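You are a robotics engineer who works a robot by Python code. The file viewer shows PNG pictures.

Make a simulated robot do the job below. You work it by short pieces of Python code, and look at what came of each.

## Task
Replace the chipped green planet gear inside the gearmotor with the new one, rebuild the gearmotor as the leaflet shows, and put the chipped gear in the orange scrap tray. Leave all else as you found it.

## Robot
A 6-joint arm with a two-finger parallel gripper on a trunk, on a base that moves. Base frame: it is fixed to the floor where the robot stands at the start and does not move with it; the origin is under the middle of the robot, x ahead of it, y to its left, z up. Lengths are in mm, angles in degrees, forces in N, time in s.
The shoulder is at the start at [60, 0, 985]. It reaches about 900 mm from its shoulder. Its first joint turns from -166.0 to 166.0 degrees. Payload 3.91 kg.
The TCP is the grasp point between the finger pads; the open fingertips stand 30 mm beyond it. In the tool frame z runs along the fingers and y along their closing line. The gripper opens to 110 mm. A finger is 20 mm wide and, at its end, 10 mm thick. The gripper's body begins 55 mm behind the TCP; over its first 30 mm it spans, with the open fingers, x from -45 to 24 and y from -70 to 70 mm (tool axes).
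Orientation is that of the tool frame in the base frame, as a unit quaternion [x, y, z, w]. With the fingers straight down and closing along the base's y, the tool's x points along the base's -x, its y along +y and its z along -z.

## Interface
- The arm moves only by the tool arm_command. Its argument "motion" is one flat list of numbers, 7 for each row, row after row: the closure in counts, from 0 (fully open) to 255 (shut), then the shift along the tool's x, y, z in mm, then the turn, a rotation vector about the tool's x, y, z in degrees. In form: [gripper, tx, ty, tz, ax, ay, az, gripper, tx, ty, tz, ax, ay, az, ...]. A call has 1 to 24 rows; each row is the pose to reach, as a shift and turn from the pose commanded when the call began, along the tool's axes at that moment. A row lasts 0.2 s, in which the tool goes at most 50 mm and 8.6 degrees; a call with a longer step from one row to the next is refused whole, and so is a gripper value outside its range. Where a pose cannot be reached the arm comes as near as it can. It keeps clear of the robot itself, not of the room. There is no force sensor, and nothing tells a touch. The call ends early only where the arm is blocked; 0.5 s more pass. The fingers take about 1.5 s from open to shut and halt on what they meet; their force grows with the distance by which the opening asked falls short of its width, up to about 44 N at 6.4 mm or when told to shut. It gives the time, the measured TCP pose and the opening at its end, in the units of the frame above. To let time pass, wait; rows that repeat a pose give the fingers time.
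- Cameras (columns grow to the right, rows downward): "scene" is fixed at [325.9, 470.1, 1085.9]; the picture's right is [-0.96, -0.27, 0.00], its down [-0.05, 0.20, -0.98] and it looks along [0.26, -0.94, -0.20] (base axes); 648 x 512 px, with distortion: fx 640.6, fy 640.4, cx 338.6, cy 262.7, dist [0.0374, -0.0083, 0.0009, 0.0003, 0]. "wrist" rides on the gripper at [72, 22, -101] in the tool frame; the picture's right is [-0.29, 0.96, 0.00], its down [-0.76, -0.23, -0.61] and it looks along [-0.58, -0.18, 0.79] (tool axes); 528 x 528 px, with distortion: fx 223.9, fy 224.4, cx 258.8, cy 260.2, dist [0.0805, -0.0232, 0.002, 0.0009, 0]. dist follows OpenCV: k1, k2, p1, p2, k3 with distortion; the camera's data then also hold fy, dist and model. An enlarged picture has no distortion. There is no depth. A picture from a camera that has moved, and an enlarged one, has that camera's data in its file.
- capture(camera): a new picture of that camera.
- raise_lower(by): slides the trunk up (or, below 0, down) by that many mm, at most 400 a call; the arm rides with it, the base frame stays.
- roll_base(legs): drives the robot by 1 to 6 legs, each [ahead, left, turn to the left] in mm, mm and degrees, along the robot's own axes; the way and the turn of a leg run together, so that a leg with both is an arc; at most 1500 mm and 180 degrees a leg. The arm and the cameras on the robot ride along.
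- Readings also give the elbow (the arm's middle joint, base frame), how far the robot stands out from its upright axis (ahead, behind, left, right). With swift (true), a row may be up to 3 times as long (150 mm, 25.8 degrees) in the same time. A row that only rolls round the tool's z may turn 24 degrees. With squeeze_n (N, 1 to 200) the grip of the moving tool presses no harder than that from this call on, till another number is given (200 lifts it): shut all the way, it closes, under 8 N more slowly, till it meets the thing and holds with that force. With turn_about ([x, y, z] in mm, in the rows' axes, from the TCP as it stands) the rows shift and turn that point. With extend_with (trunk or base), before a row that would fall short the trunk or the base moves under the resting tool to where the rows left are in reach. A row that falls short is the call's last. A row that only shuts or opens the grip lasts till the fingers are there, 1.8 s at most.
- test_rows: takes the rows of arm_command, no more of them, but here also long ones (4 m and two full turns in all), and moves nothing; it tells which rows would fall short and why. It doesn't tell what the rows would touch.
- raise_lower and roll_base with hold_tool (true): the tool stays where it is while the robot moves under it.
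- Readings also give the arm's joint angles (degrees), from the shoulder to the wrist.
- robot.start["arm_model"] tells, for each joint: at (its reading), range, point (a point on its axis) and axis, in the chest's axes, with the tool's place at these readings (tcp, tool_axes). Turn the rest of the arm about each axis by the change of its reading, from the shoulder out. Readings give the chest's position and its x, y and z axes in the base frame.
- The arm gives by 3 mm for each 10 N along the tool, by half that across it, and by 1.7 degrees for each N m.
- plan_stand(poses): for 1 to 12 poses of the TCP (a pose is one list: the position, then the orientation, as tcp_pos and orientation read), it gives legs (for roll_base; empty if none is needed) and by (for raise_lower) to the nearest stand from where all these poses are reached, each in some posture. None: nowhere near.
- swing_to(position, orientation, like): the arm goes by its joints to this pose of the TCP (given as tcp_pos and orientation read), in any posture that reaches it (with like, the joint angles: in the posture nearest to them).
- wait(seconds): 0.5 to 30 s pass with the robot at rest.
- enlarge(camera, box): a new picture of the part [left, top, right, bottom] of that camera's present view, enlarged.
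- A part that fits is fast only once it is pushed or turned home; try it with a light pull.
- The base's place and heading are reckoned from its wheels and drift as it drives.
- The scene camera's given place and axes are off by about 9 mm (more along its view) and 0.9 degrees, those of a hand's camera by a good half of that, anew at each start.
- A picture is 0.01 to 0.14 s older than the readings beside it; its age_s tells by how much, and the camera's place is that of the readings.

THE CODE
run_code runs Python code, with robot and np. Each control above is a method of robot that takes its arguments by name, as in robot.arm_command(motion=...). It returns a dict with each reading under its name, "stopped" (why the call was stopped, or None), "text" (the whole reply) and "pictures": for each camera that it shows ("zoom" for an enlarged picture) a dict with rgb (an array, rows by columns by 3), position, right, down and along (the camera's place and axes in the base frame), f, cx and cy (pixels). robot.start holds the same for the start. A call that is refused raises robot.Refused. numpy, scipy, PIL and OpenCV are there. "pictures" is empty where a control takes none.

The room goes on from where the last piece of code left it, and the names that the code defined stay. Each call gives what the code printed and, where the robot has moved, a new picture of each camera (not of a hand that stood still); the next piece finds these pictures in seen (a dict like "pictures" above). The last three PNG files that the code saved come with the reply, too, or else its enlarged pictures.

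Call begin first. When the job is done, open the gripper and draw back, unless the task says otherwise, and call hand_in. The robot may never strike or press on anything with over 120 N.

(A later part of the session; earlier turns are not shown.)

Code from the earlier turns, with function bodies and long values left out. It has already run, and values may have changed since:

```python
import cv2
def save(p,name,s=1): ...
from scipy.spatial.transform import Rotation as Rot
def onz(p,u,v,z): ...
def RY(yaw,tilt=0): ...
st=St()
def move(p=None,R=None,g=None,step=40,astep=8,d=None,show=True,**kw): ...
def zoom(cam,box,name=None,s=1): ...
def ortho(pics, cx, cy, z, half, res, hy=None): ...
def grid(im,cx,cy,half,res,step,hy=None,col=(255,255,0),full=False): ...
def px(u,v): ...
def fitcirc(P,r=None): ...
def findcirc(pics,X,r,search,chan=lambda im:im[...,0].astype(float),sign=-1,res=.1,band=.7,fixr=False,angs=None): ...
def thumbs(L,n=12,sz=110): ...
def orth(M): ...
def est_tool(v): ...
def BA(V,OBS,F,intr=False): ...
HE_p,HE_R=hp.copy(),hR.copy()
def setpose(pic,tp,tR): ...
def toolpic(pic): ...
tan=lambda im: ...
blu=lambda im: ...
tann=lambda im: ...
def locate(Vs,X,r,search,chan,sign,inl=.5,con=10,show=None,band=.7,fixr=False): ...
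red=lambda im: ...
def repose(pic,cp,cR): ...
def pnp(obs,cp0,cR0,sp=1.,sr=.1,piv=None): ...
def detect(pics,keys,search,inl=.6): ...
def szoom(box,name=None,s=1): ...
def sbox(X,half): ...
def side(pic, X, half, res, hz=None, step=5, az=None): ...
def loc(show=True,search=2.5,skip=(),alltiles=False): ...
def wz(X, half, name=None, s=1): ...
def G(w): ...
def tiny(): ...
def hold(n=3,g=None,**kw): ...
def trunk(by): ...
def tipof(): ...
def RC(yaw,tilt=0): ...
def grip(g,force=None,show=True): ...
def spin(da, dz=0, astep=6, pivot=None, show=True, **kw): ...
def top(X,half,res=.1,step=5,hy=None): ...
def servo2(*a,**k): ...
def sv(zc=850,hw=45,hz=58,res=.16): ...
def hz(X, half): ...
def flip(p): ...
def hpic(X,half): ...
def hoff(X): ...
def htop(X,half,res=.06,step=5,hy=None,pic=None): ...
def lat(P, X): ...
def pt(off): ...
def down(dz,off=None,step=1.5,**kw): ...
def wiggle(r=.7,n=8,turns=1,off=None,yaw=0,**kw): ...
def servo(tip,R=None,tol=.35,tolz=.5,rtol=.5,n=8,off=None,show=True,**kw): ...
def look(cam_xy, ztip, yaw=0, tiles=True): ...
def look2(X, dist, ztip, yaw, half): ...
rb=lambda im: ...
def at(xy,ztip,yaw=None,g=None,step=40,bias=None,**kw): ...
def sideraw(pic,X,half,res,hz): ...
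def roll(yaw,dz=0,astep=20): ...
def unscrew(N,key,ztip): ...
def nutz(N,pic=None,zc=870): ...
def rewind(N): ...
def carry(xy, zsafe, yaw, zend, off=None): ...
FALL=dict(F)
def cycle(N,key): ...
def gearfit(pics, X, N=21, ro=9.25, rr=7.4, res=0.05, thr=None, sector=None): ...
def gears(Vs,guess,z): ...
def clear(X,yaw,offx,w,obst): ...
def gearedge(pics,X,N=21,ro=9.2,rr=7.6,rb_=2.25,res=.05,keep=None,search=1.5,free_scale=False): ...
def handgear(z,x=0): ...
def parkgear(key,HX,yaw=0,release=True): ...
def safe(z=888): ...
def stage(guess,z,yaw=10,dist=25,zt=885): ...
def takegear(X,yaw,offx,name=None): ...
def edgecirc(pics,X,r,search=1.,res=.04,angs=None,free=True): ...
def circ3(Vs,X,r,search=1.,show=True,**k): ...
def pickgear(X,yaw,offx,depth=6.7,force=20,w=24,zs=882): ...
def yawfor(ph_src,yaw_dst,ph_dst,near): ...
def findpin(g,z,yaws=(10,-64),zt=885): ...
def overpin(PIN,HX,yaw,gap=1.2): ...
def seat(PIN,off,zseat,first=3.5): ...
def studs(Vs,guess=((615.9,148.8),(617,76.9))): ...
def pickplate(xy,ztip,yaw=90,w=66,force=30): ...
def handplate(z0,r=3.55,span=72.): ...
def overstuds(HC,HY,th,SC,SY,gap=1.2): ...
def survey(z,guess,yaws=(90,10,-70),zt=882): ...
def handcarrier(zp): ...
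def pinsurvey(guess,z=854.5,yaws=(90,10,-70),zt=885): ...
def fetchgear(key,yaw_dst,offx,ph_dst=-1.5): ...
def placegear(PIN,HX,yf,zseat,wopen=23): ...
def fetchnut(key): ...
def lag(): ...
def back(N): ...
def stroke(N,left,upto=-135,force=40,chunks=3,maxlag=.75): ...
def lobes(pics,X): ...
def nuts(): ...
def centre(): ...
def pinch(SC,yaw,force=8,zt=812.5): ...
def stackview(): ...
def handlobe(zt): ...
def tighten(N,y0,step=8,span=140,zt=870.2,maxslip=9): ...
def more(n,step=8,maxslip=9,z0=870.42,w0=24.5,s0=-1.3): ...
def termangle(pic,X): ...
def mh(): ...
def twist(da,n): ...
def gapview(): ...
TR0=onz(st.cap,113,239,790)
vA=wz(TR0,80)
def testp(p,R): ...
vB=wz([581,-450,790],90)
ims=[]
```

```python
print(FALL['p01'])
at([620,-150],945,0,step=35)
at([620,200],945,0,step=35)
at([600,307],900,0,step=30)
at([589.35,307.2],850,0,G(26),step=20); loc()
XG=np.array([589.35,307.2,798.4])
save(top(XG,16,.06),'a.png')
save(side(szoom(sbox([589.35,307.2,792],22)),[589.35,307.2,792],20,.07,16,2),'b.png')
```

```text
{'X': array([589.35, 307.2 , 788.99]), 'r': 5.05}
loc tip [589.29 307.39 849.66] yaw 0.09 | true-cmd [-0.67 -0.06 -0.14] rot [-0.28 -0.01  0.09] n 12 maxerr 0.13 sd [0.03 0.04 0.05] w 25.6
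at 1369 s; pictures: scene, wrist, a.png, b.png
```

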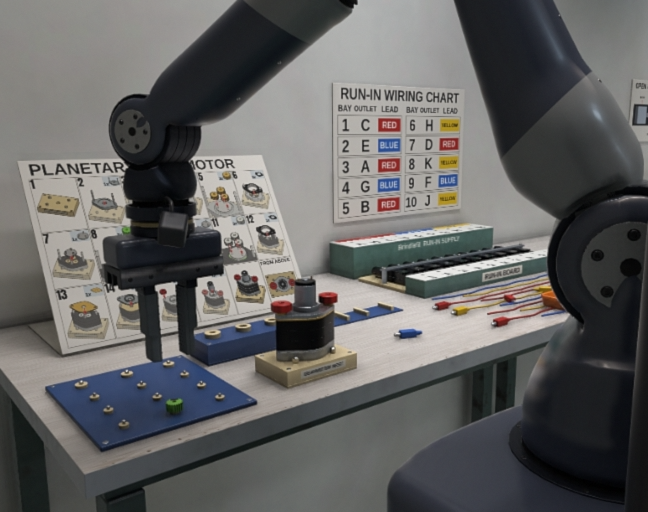

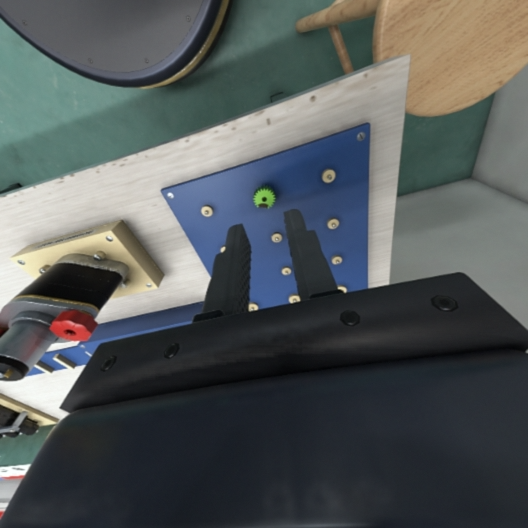

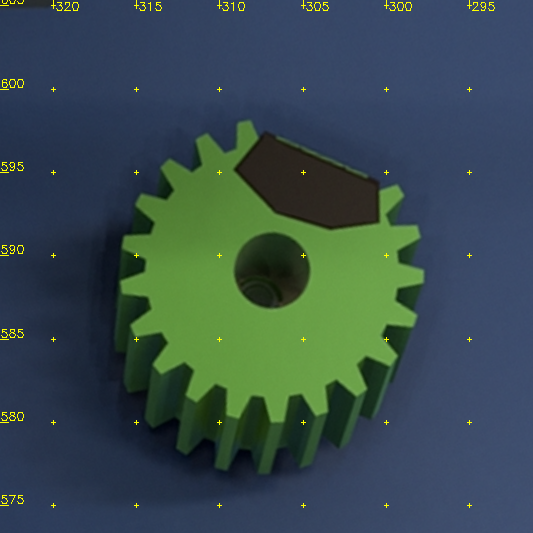

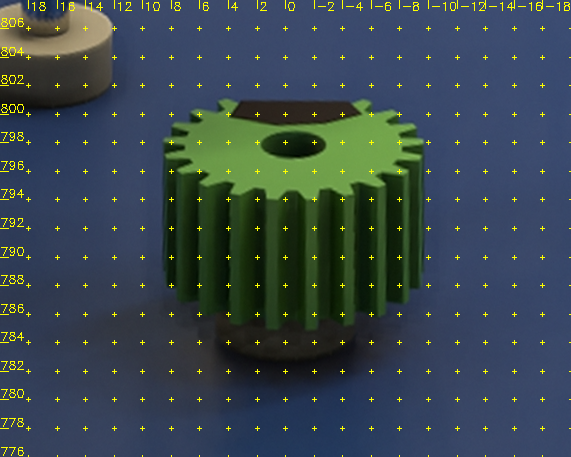

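```python
XG=np.array([589.15,306.95,798.4])
pickgear(XG,-22,0,zs=825); zt=XG[2]-st.tip[2]
down(-4,step=1); down(-12,step=2.5)
HX,HPH=handgear(zt,0)
save(st.hp,'a.png')
```

```text
servo NOT ok it 8 at [589.51 306.05 791.99] err [ 0.36 -0.9   0.29] rot [-0.14 -0.17 -0.09] n 7 sd [0.02 0.02 0.04] true-cmd [-0.39 -0.99 -1.17] w 23.7
grip 15.6
loc tip [589.61 306.6  792.56] yaw -22.14 | true-cmd [-0.26 -0.37 -0.6 ] rot [-0.25 -0.12 -0.14] n 7 maxerr 0.09 sd [0.02 0.02 0.04] w 15.6
down -4: at [589.74 306.45 796.66] true-cmd [-0.12 -0.51 -0.5 ] rot [-0.27 -0.09 -0.14] n 7 w 15.4
down -12: at [588.74 306.64 808.8 ] true-cmd [-1.13 -0.34 -0.36] rot [-0.25 -0.11 -0.13] n 8 w 15.4
gear in hand [-0.58 -0.12  5.84] phase -2.19 score 0.252
at 1382 s; pictures: scene, wrist, a.png
```

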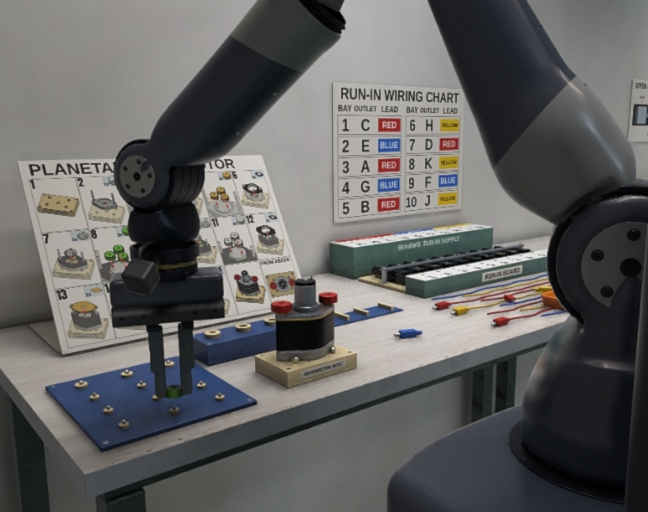

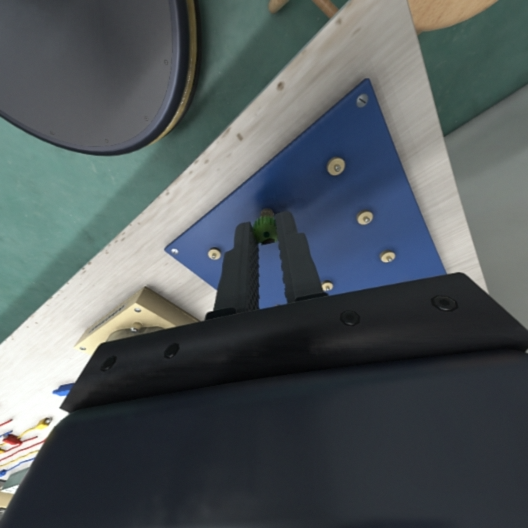

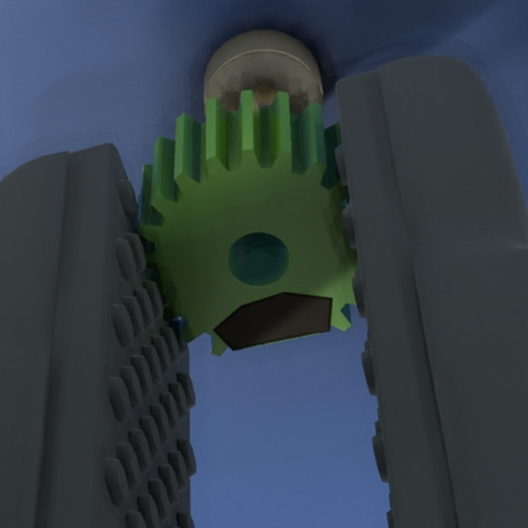

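```python
GB=hoff([HX[0],HX[1],HX[2]-9.6])
safe(945)
at([600,100],945,-10,step=30); loc(); print(st.w)
at([600,-200],945,0,step=30)
at([592,-440],900,0,step=30)
at([592,-440],825,0,step=20); loc(); print(pt(GB))
v=wz([585,-445,790],80)
save(np.vstack([grid(ortho(v,581,-452,zz,45,.22,80),581,-452,45,.22,10,80) for zz in (801,781)]),'a.png')
```

```text
loc tip [599.69  97.9  943.84] yaw -10.07 | true-cmd [-0.78 -2.46 -0.97] rot [-0.08  0.24 -0.07] n 18 maxerr 0.05 sd [0.08 0.05 0.07] w 15.4
15.4
NO LANDMARKS
loc tip [ 593.58 -439.9   824.99] yaw -0.18 | true-cmd [ 1.07 -0.22  0.19] rot [-0.16  0.17 -0.18] n 0 maxerr 0.00 sd [1. 1. 1.] w 15.4
[ 592.99 -440.03  821.22]
at 1393 s; pictures: scene, wrist, a.png
```

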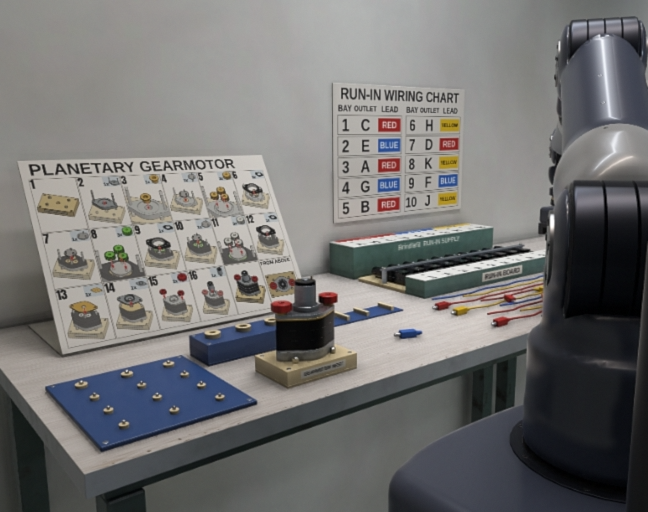

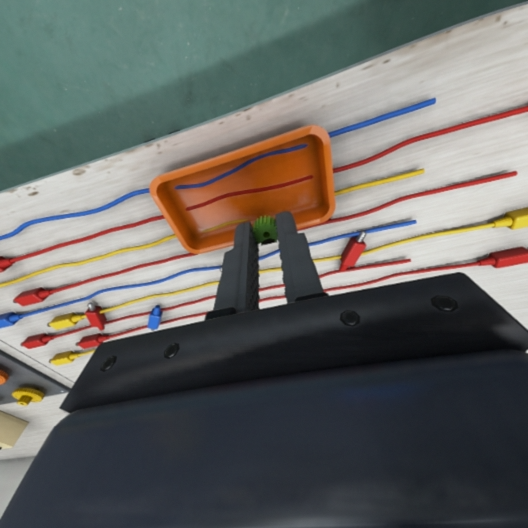

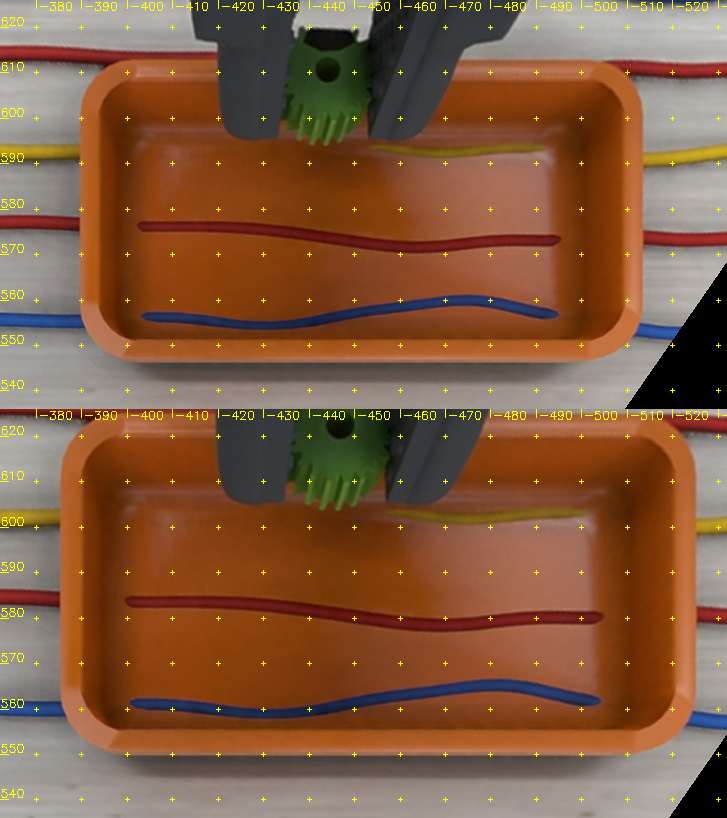

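```python
move(d=[-1.2,-14,0],show=False)
move(d=[0,0,-20],step=10); loc(False); print(pt(GB))
move(d=[0,0,-14],step=5); loc(False); print(pt(GB))
v=wz([585,-452,785],45)
ims=[grid(ortho(v,585,-454,781,30,.14,45),585,-454,30,.14,5,45)]
save(np.vstack(ims),'a.png')
```

```text
cmd [ 591.4 -453.6  834.8] yaw 0.0 | meas-cmd [ 0.75 -1.57  0.5 ] rot [-0.18  0.18 -0.19] w 15.4 stop None t 1394.3
NO LANDMARKS
[ 590.98 -454.83  801.18]
 cmd [ 591.4 -453.6  820.8] yaw 0.0 | meas-cmd [-0.07 -0.31 -0.7 ] rot [-0.07  0.22 -0.19] w 15.4 stop None t 1395.4
NO LANDMARKS
[ 590.47 -453.96  786.87]
at 1395 s; pictures: scene, wrist, a.png
```

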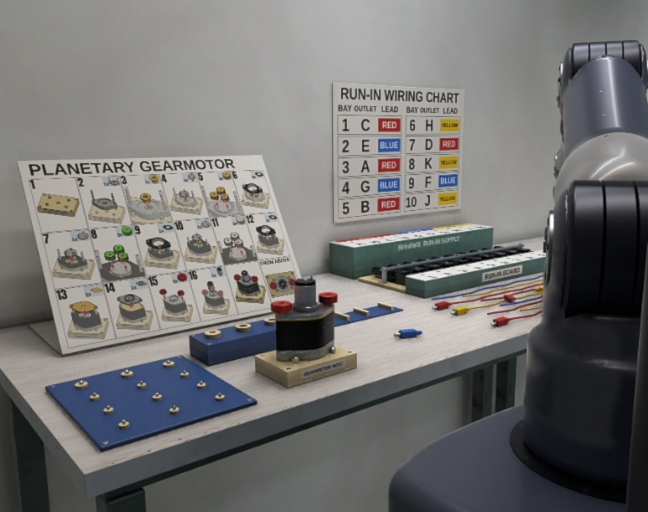

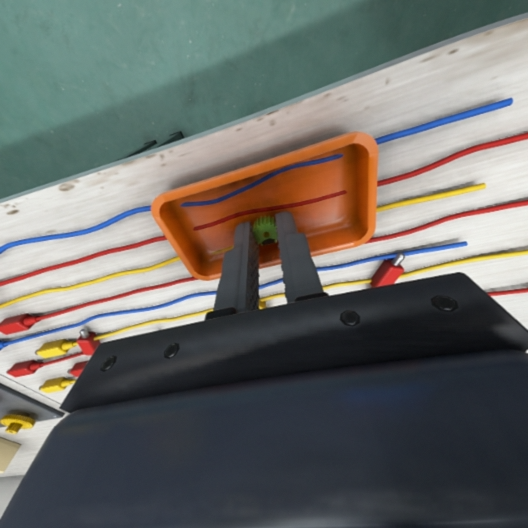

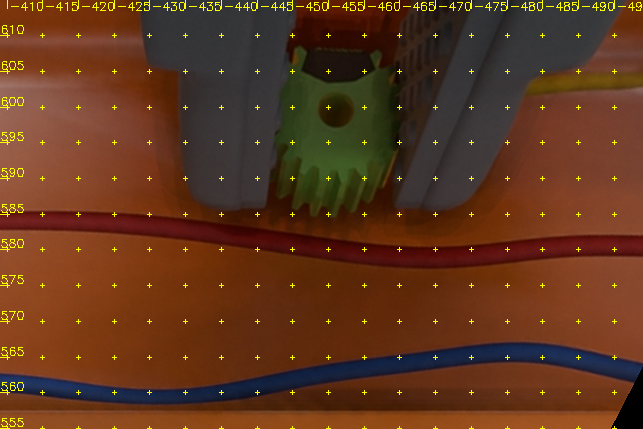

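```python
tp0,tR0=st.tp.copy(),st.tR.copy()
def rimpic():
    z=setpose(zoom('wrist',[140,90,400,350]),tp0,tR0)
    return cv2.GaussianBlur(ortho(z,570,-452,801,30,.25,72)[...,2].astype(np.float32),(0,0),1.2)
ref=rimpic(); mask=np.full(ref.shape,255,np.uint8); mask[:170,60:-60]=0; mask[:6]=0; mask[-6:]=0
Hc=(tp0+tR0@HE_p)[2]-801; print('cam above rim',Hc)
Wm=np.eye(2,3,dtype=np.float32)
def drop():
    global Wm
    cc,Wm=cv2.findTransformECC(ref,rimpic(),Wm,cv2.MOTION_AFFINE,(3,200,1e-6),mask,1)
    return Hc*(1-1/Wm[0,0]),cc
tot=0; prev=0
for i in range(6):
    move(d=[0,0,-1.2],step=1.2,show=False); tot+=1.2
    d_,cc=drop(); print('cmd %.1f seen %.2f cc %.3f meas-cmd %s w %s'%(tot,d_,cc,st.mp-st.p,st.w))
    if i>1 and d_-prev<.5: break
    prev=d_
loc(False); print(pt(GB))
v=wz([585,-452,785],45)
save(grid(ortho(v,585,-454,781,30,.14,45),585,-454,30,.14,5,45),'a.png')
```

```text
cam above rim 120.04919803250118
cmd 1.2 seen 0.73 cc 0.997 meas-cmd [-0.46  0.02  0.7 ] w 15.4
cmd 2.4 seen 1.75 cc 0.993 meas-cmd [-0.21 -0.3  -1.3 ] w 15.4
cmd 3.6 seen 2.28 cc 0.979 meas-cmd [-0.88  0.08 -1.  ] w 15.4
cmd 4.8 seen 2.97 cc 0.980 meas-cmd [0.14 0.73 0.3 ] w 15.4
cmd 6.0 seen 3.07 cc 0.981 meas-cmd [0.06 0.67 1.4 ] w 15.4
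NO LANDMARKS
[ 590.54 -453.92  781.82]
at 1398 s; pictures: scene, wrist, a.png
```

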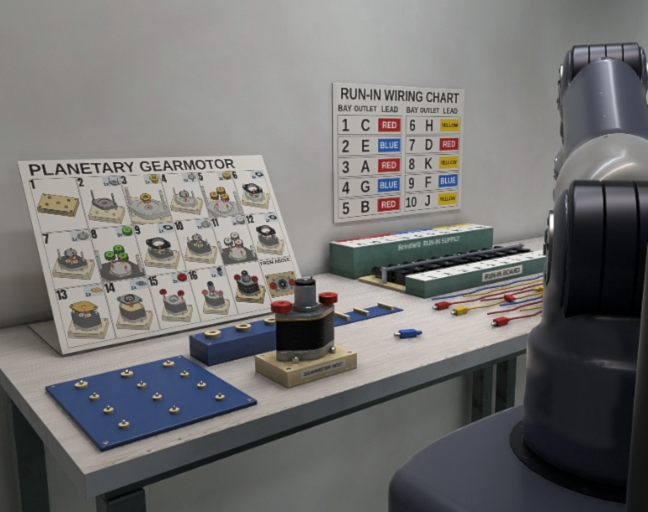

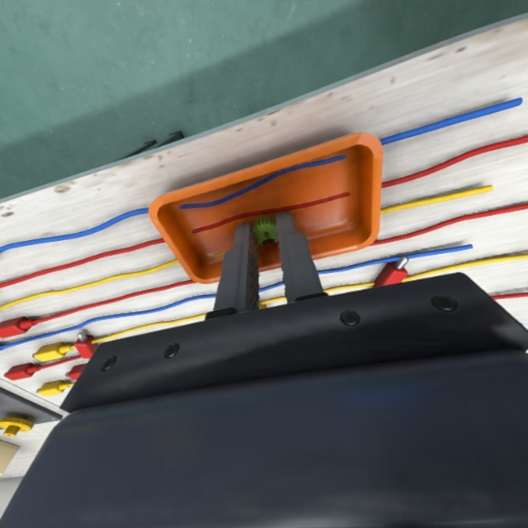

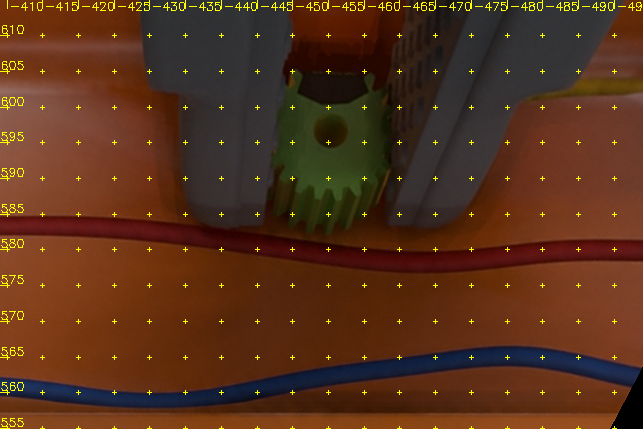

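```python
move(d=[0,0,-1.0],step=1.0,show=False); d2,cc=drop(); print('seen',d2,cc,st.mp-st.p)
if d2-d_<.35:
    move(d=[0,0,1.5],step=1.5,show=False); print(drop())
    grip(G(28))
    move(d=[0,0,10],step=4,show=False)
    move(d=[0,0,50],step=15,show=False)
    move(d=[30,0,20],step=15,show=False); loc(False)
    v=wz([582,-452,790],80)
    save(grid(ortho(v,581,-452,801,45,.2,80),581,-452,45,.2,10,80),'a.png')
else: tiny()
```

```text
seen 3.1011821256928433 0.9814261591136887 [0.06 0.67 2.4 ]
(np.float64(3.1238578728826627), 0.9822875532209377)
grip 28.3
NO LANDMARKS
at 1403 s; pictures: scene, wrist, a.png
```

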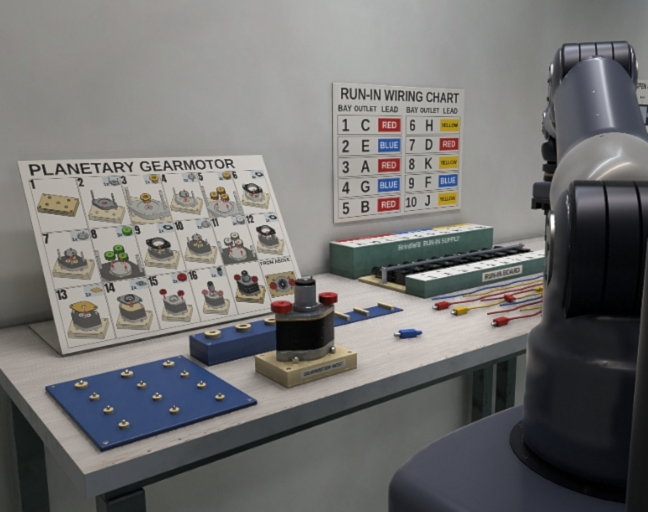

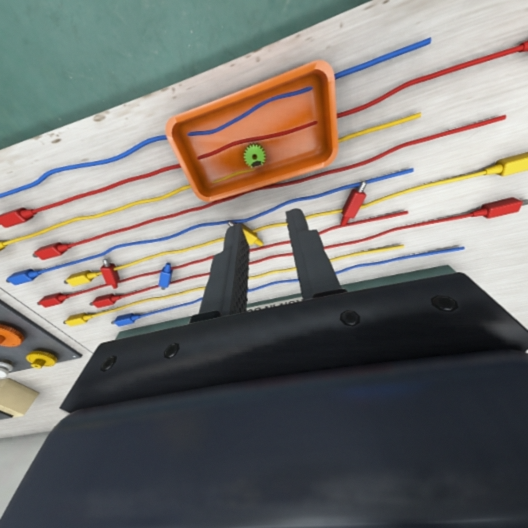

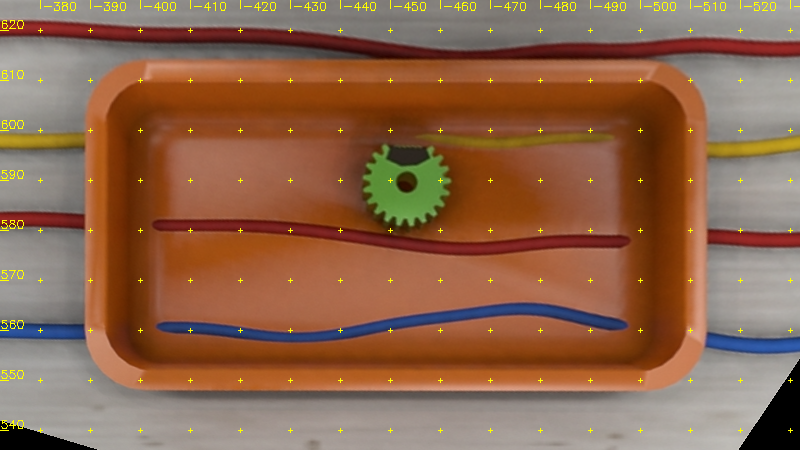

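```python
safe(980)
at([620,-150],985,0,0,step=35)
at([660,112],985,0,0,step=35); loc()
save(top(np.array([616.3,111.8,870]),60,.18,10),'a.png')
at([560,-60],1060,0,0,step=30)
robot.wait(seconds=3)
s0=robot.start['pictures']['scene']['rgb']; s1=robot.capture(camera='scene')['pictures']['scene']['rgb']
a_=s0[150:470,20:620]; b_=s1[150:470,20:620]
save(np.vstack([a_,b_]),'b.png',1.7)
save(gapview(),'c.png')
```

```text
loc tip [658.73 113.63 971.55] yaw 0.07 | true-cmd [ -1.86   1.51 -13.25] rot [-0.54  0.01  0.07] n 9 maxerr 0.08 sd [0.15 0.14 0.15] w 110.1
at 1415 s; pictures: scene, wrist, a.png, b.png, c.png
```

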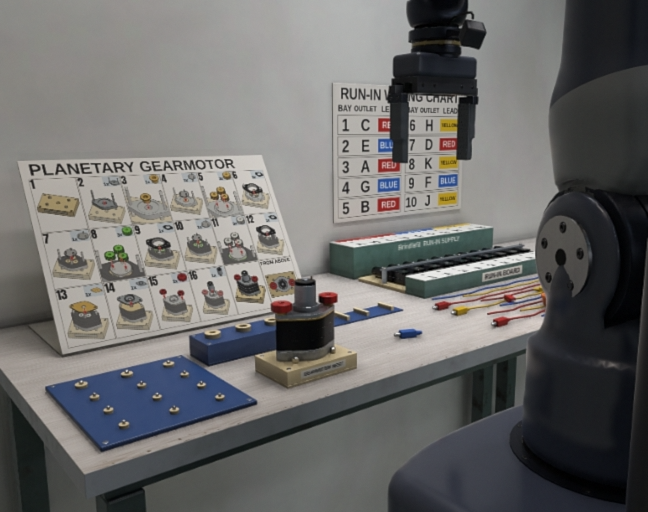

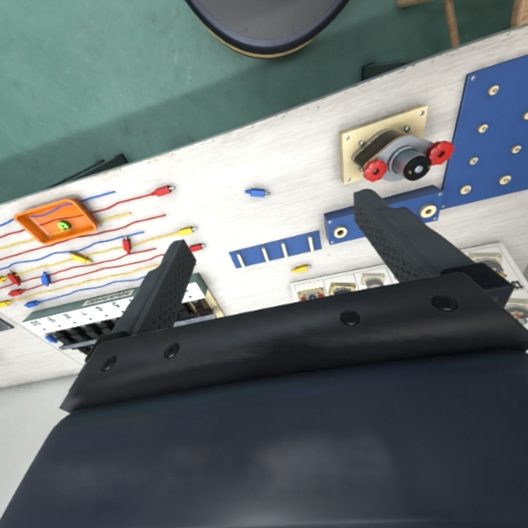

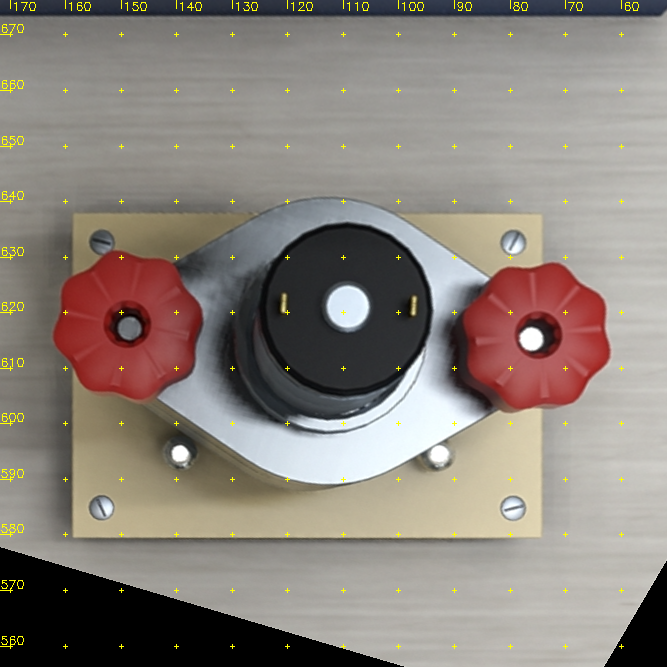

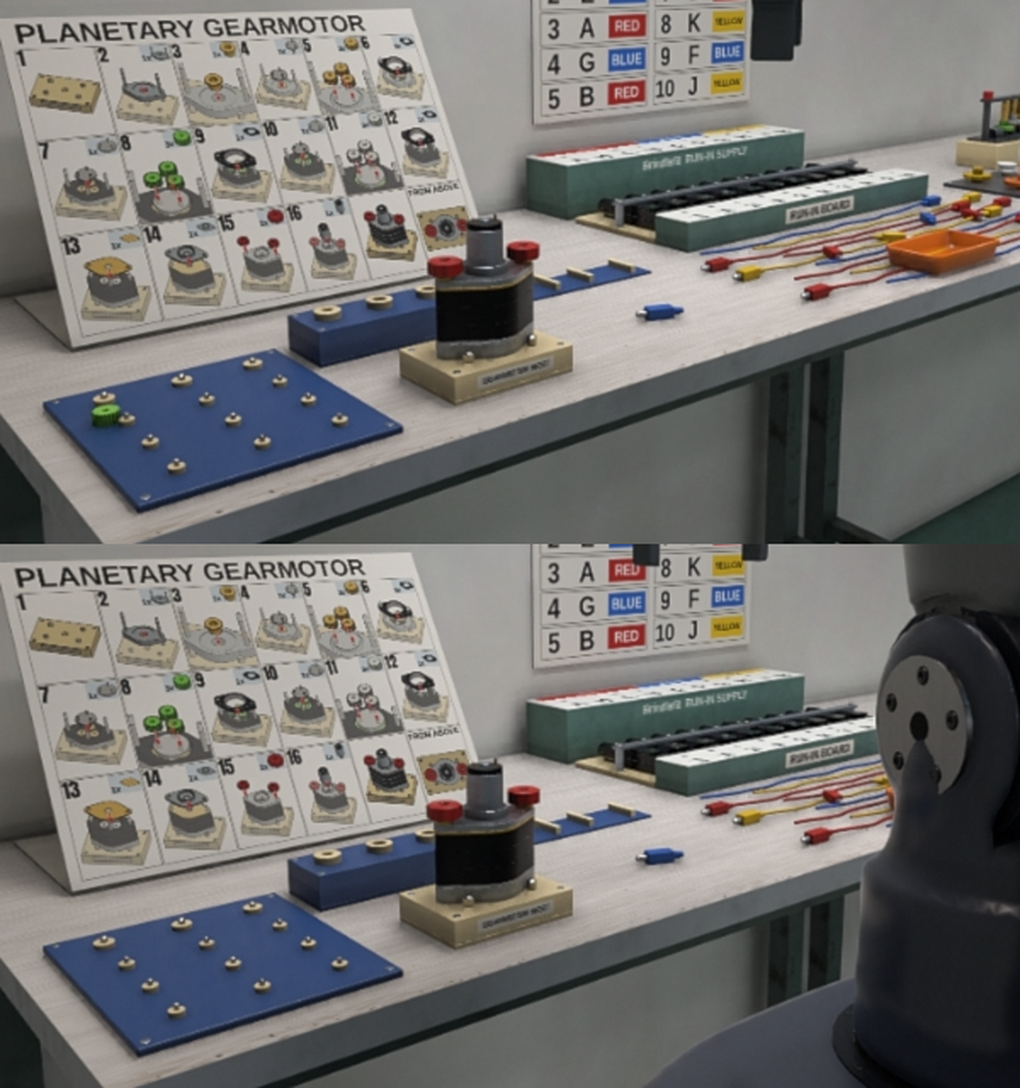

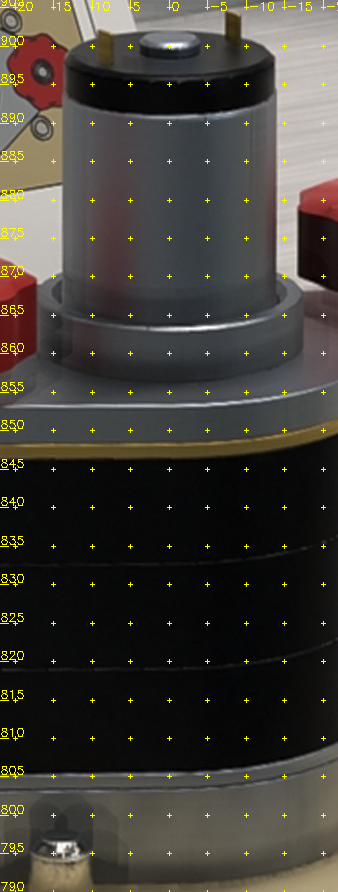

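Request:
hand_in()

```text
Handed in.
```

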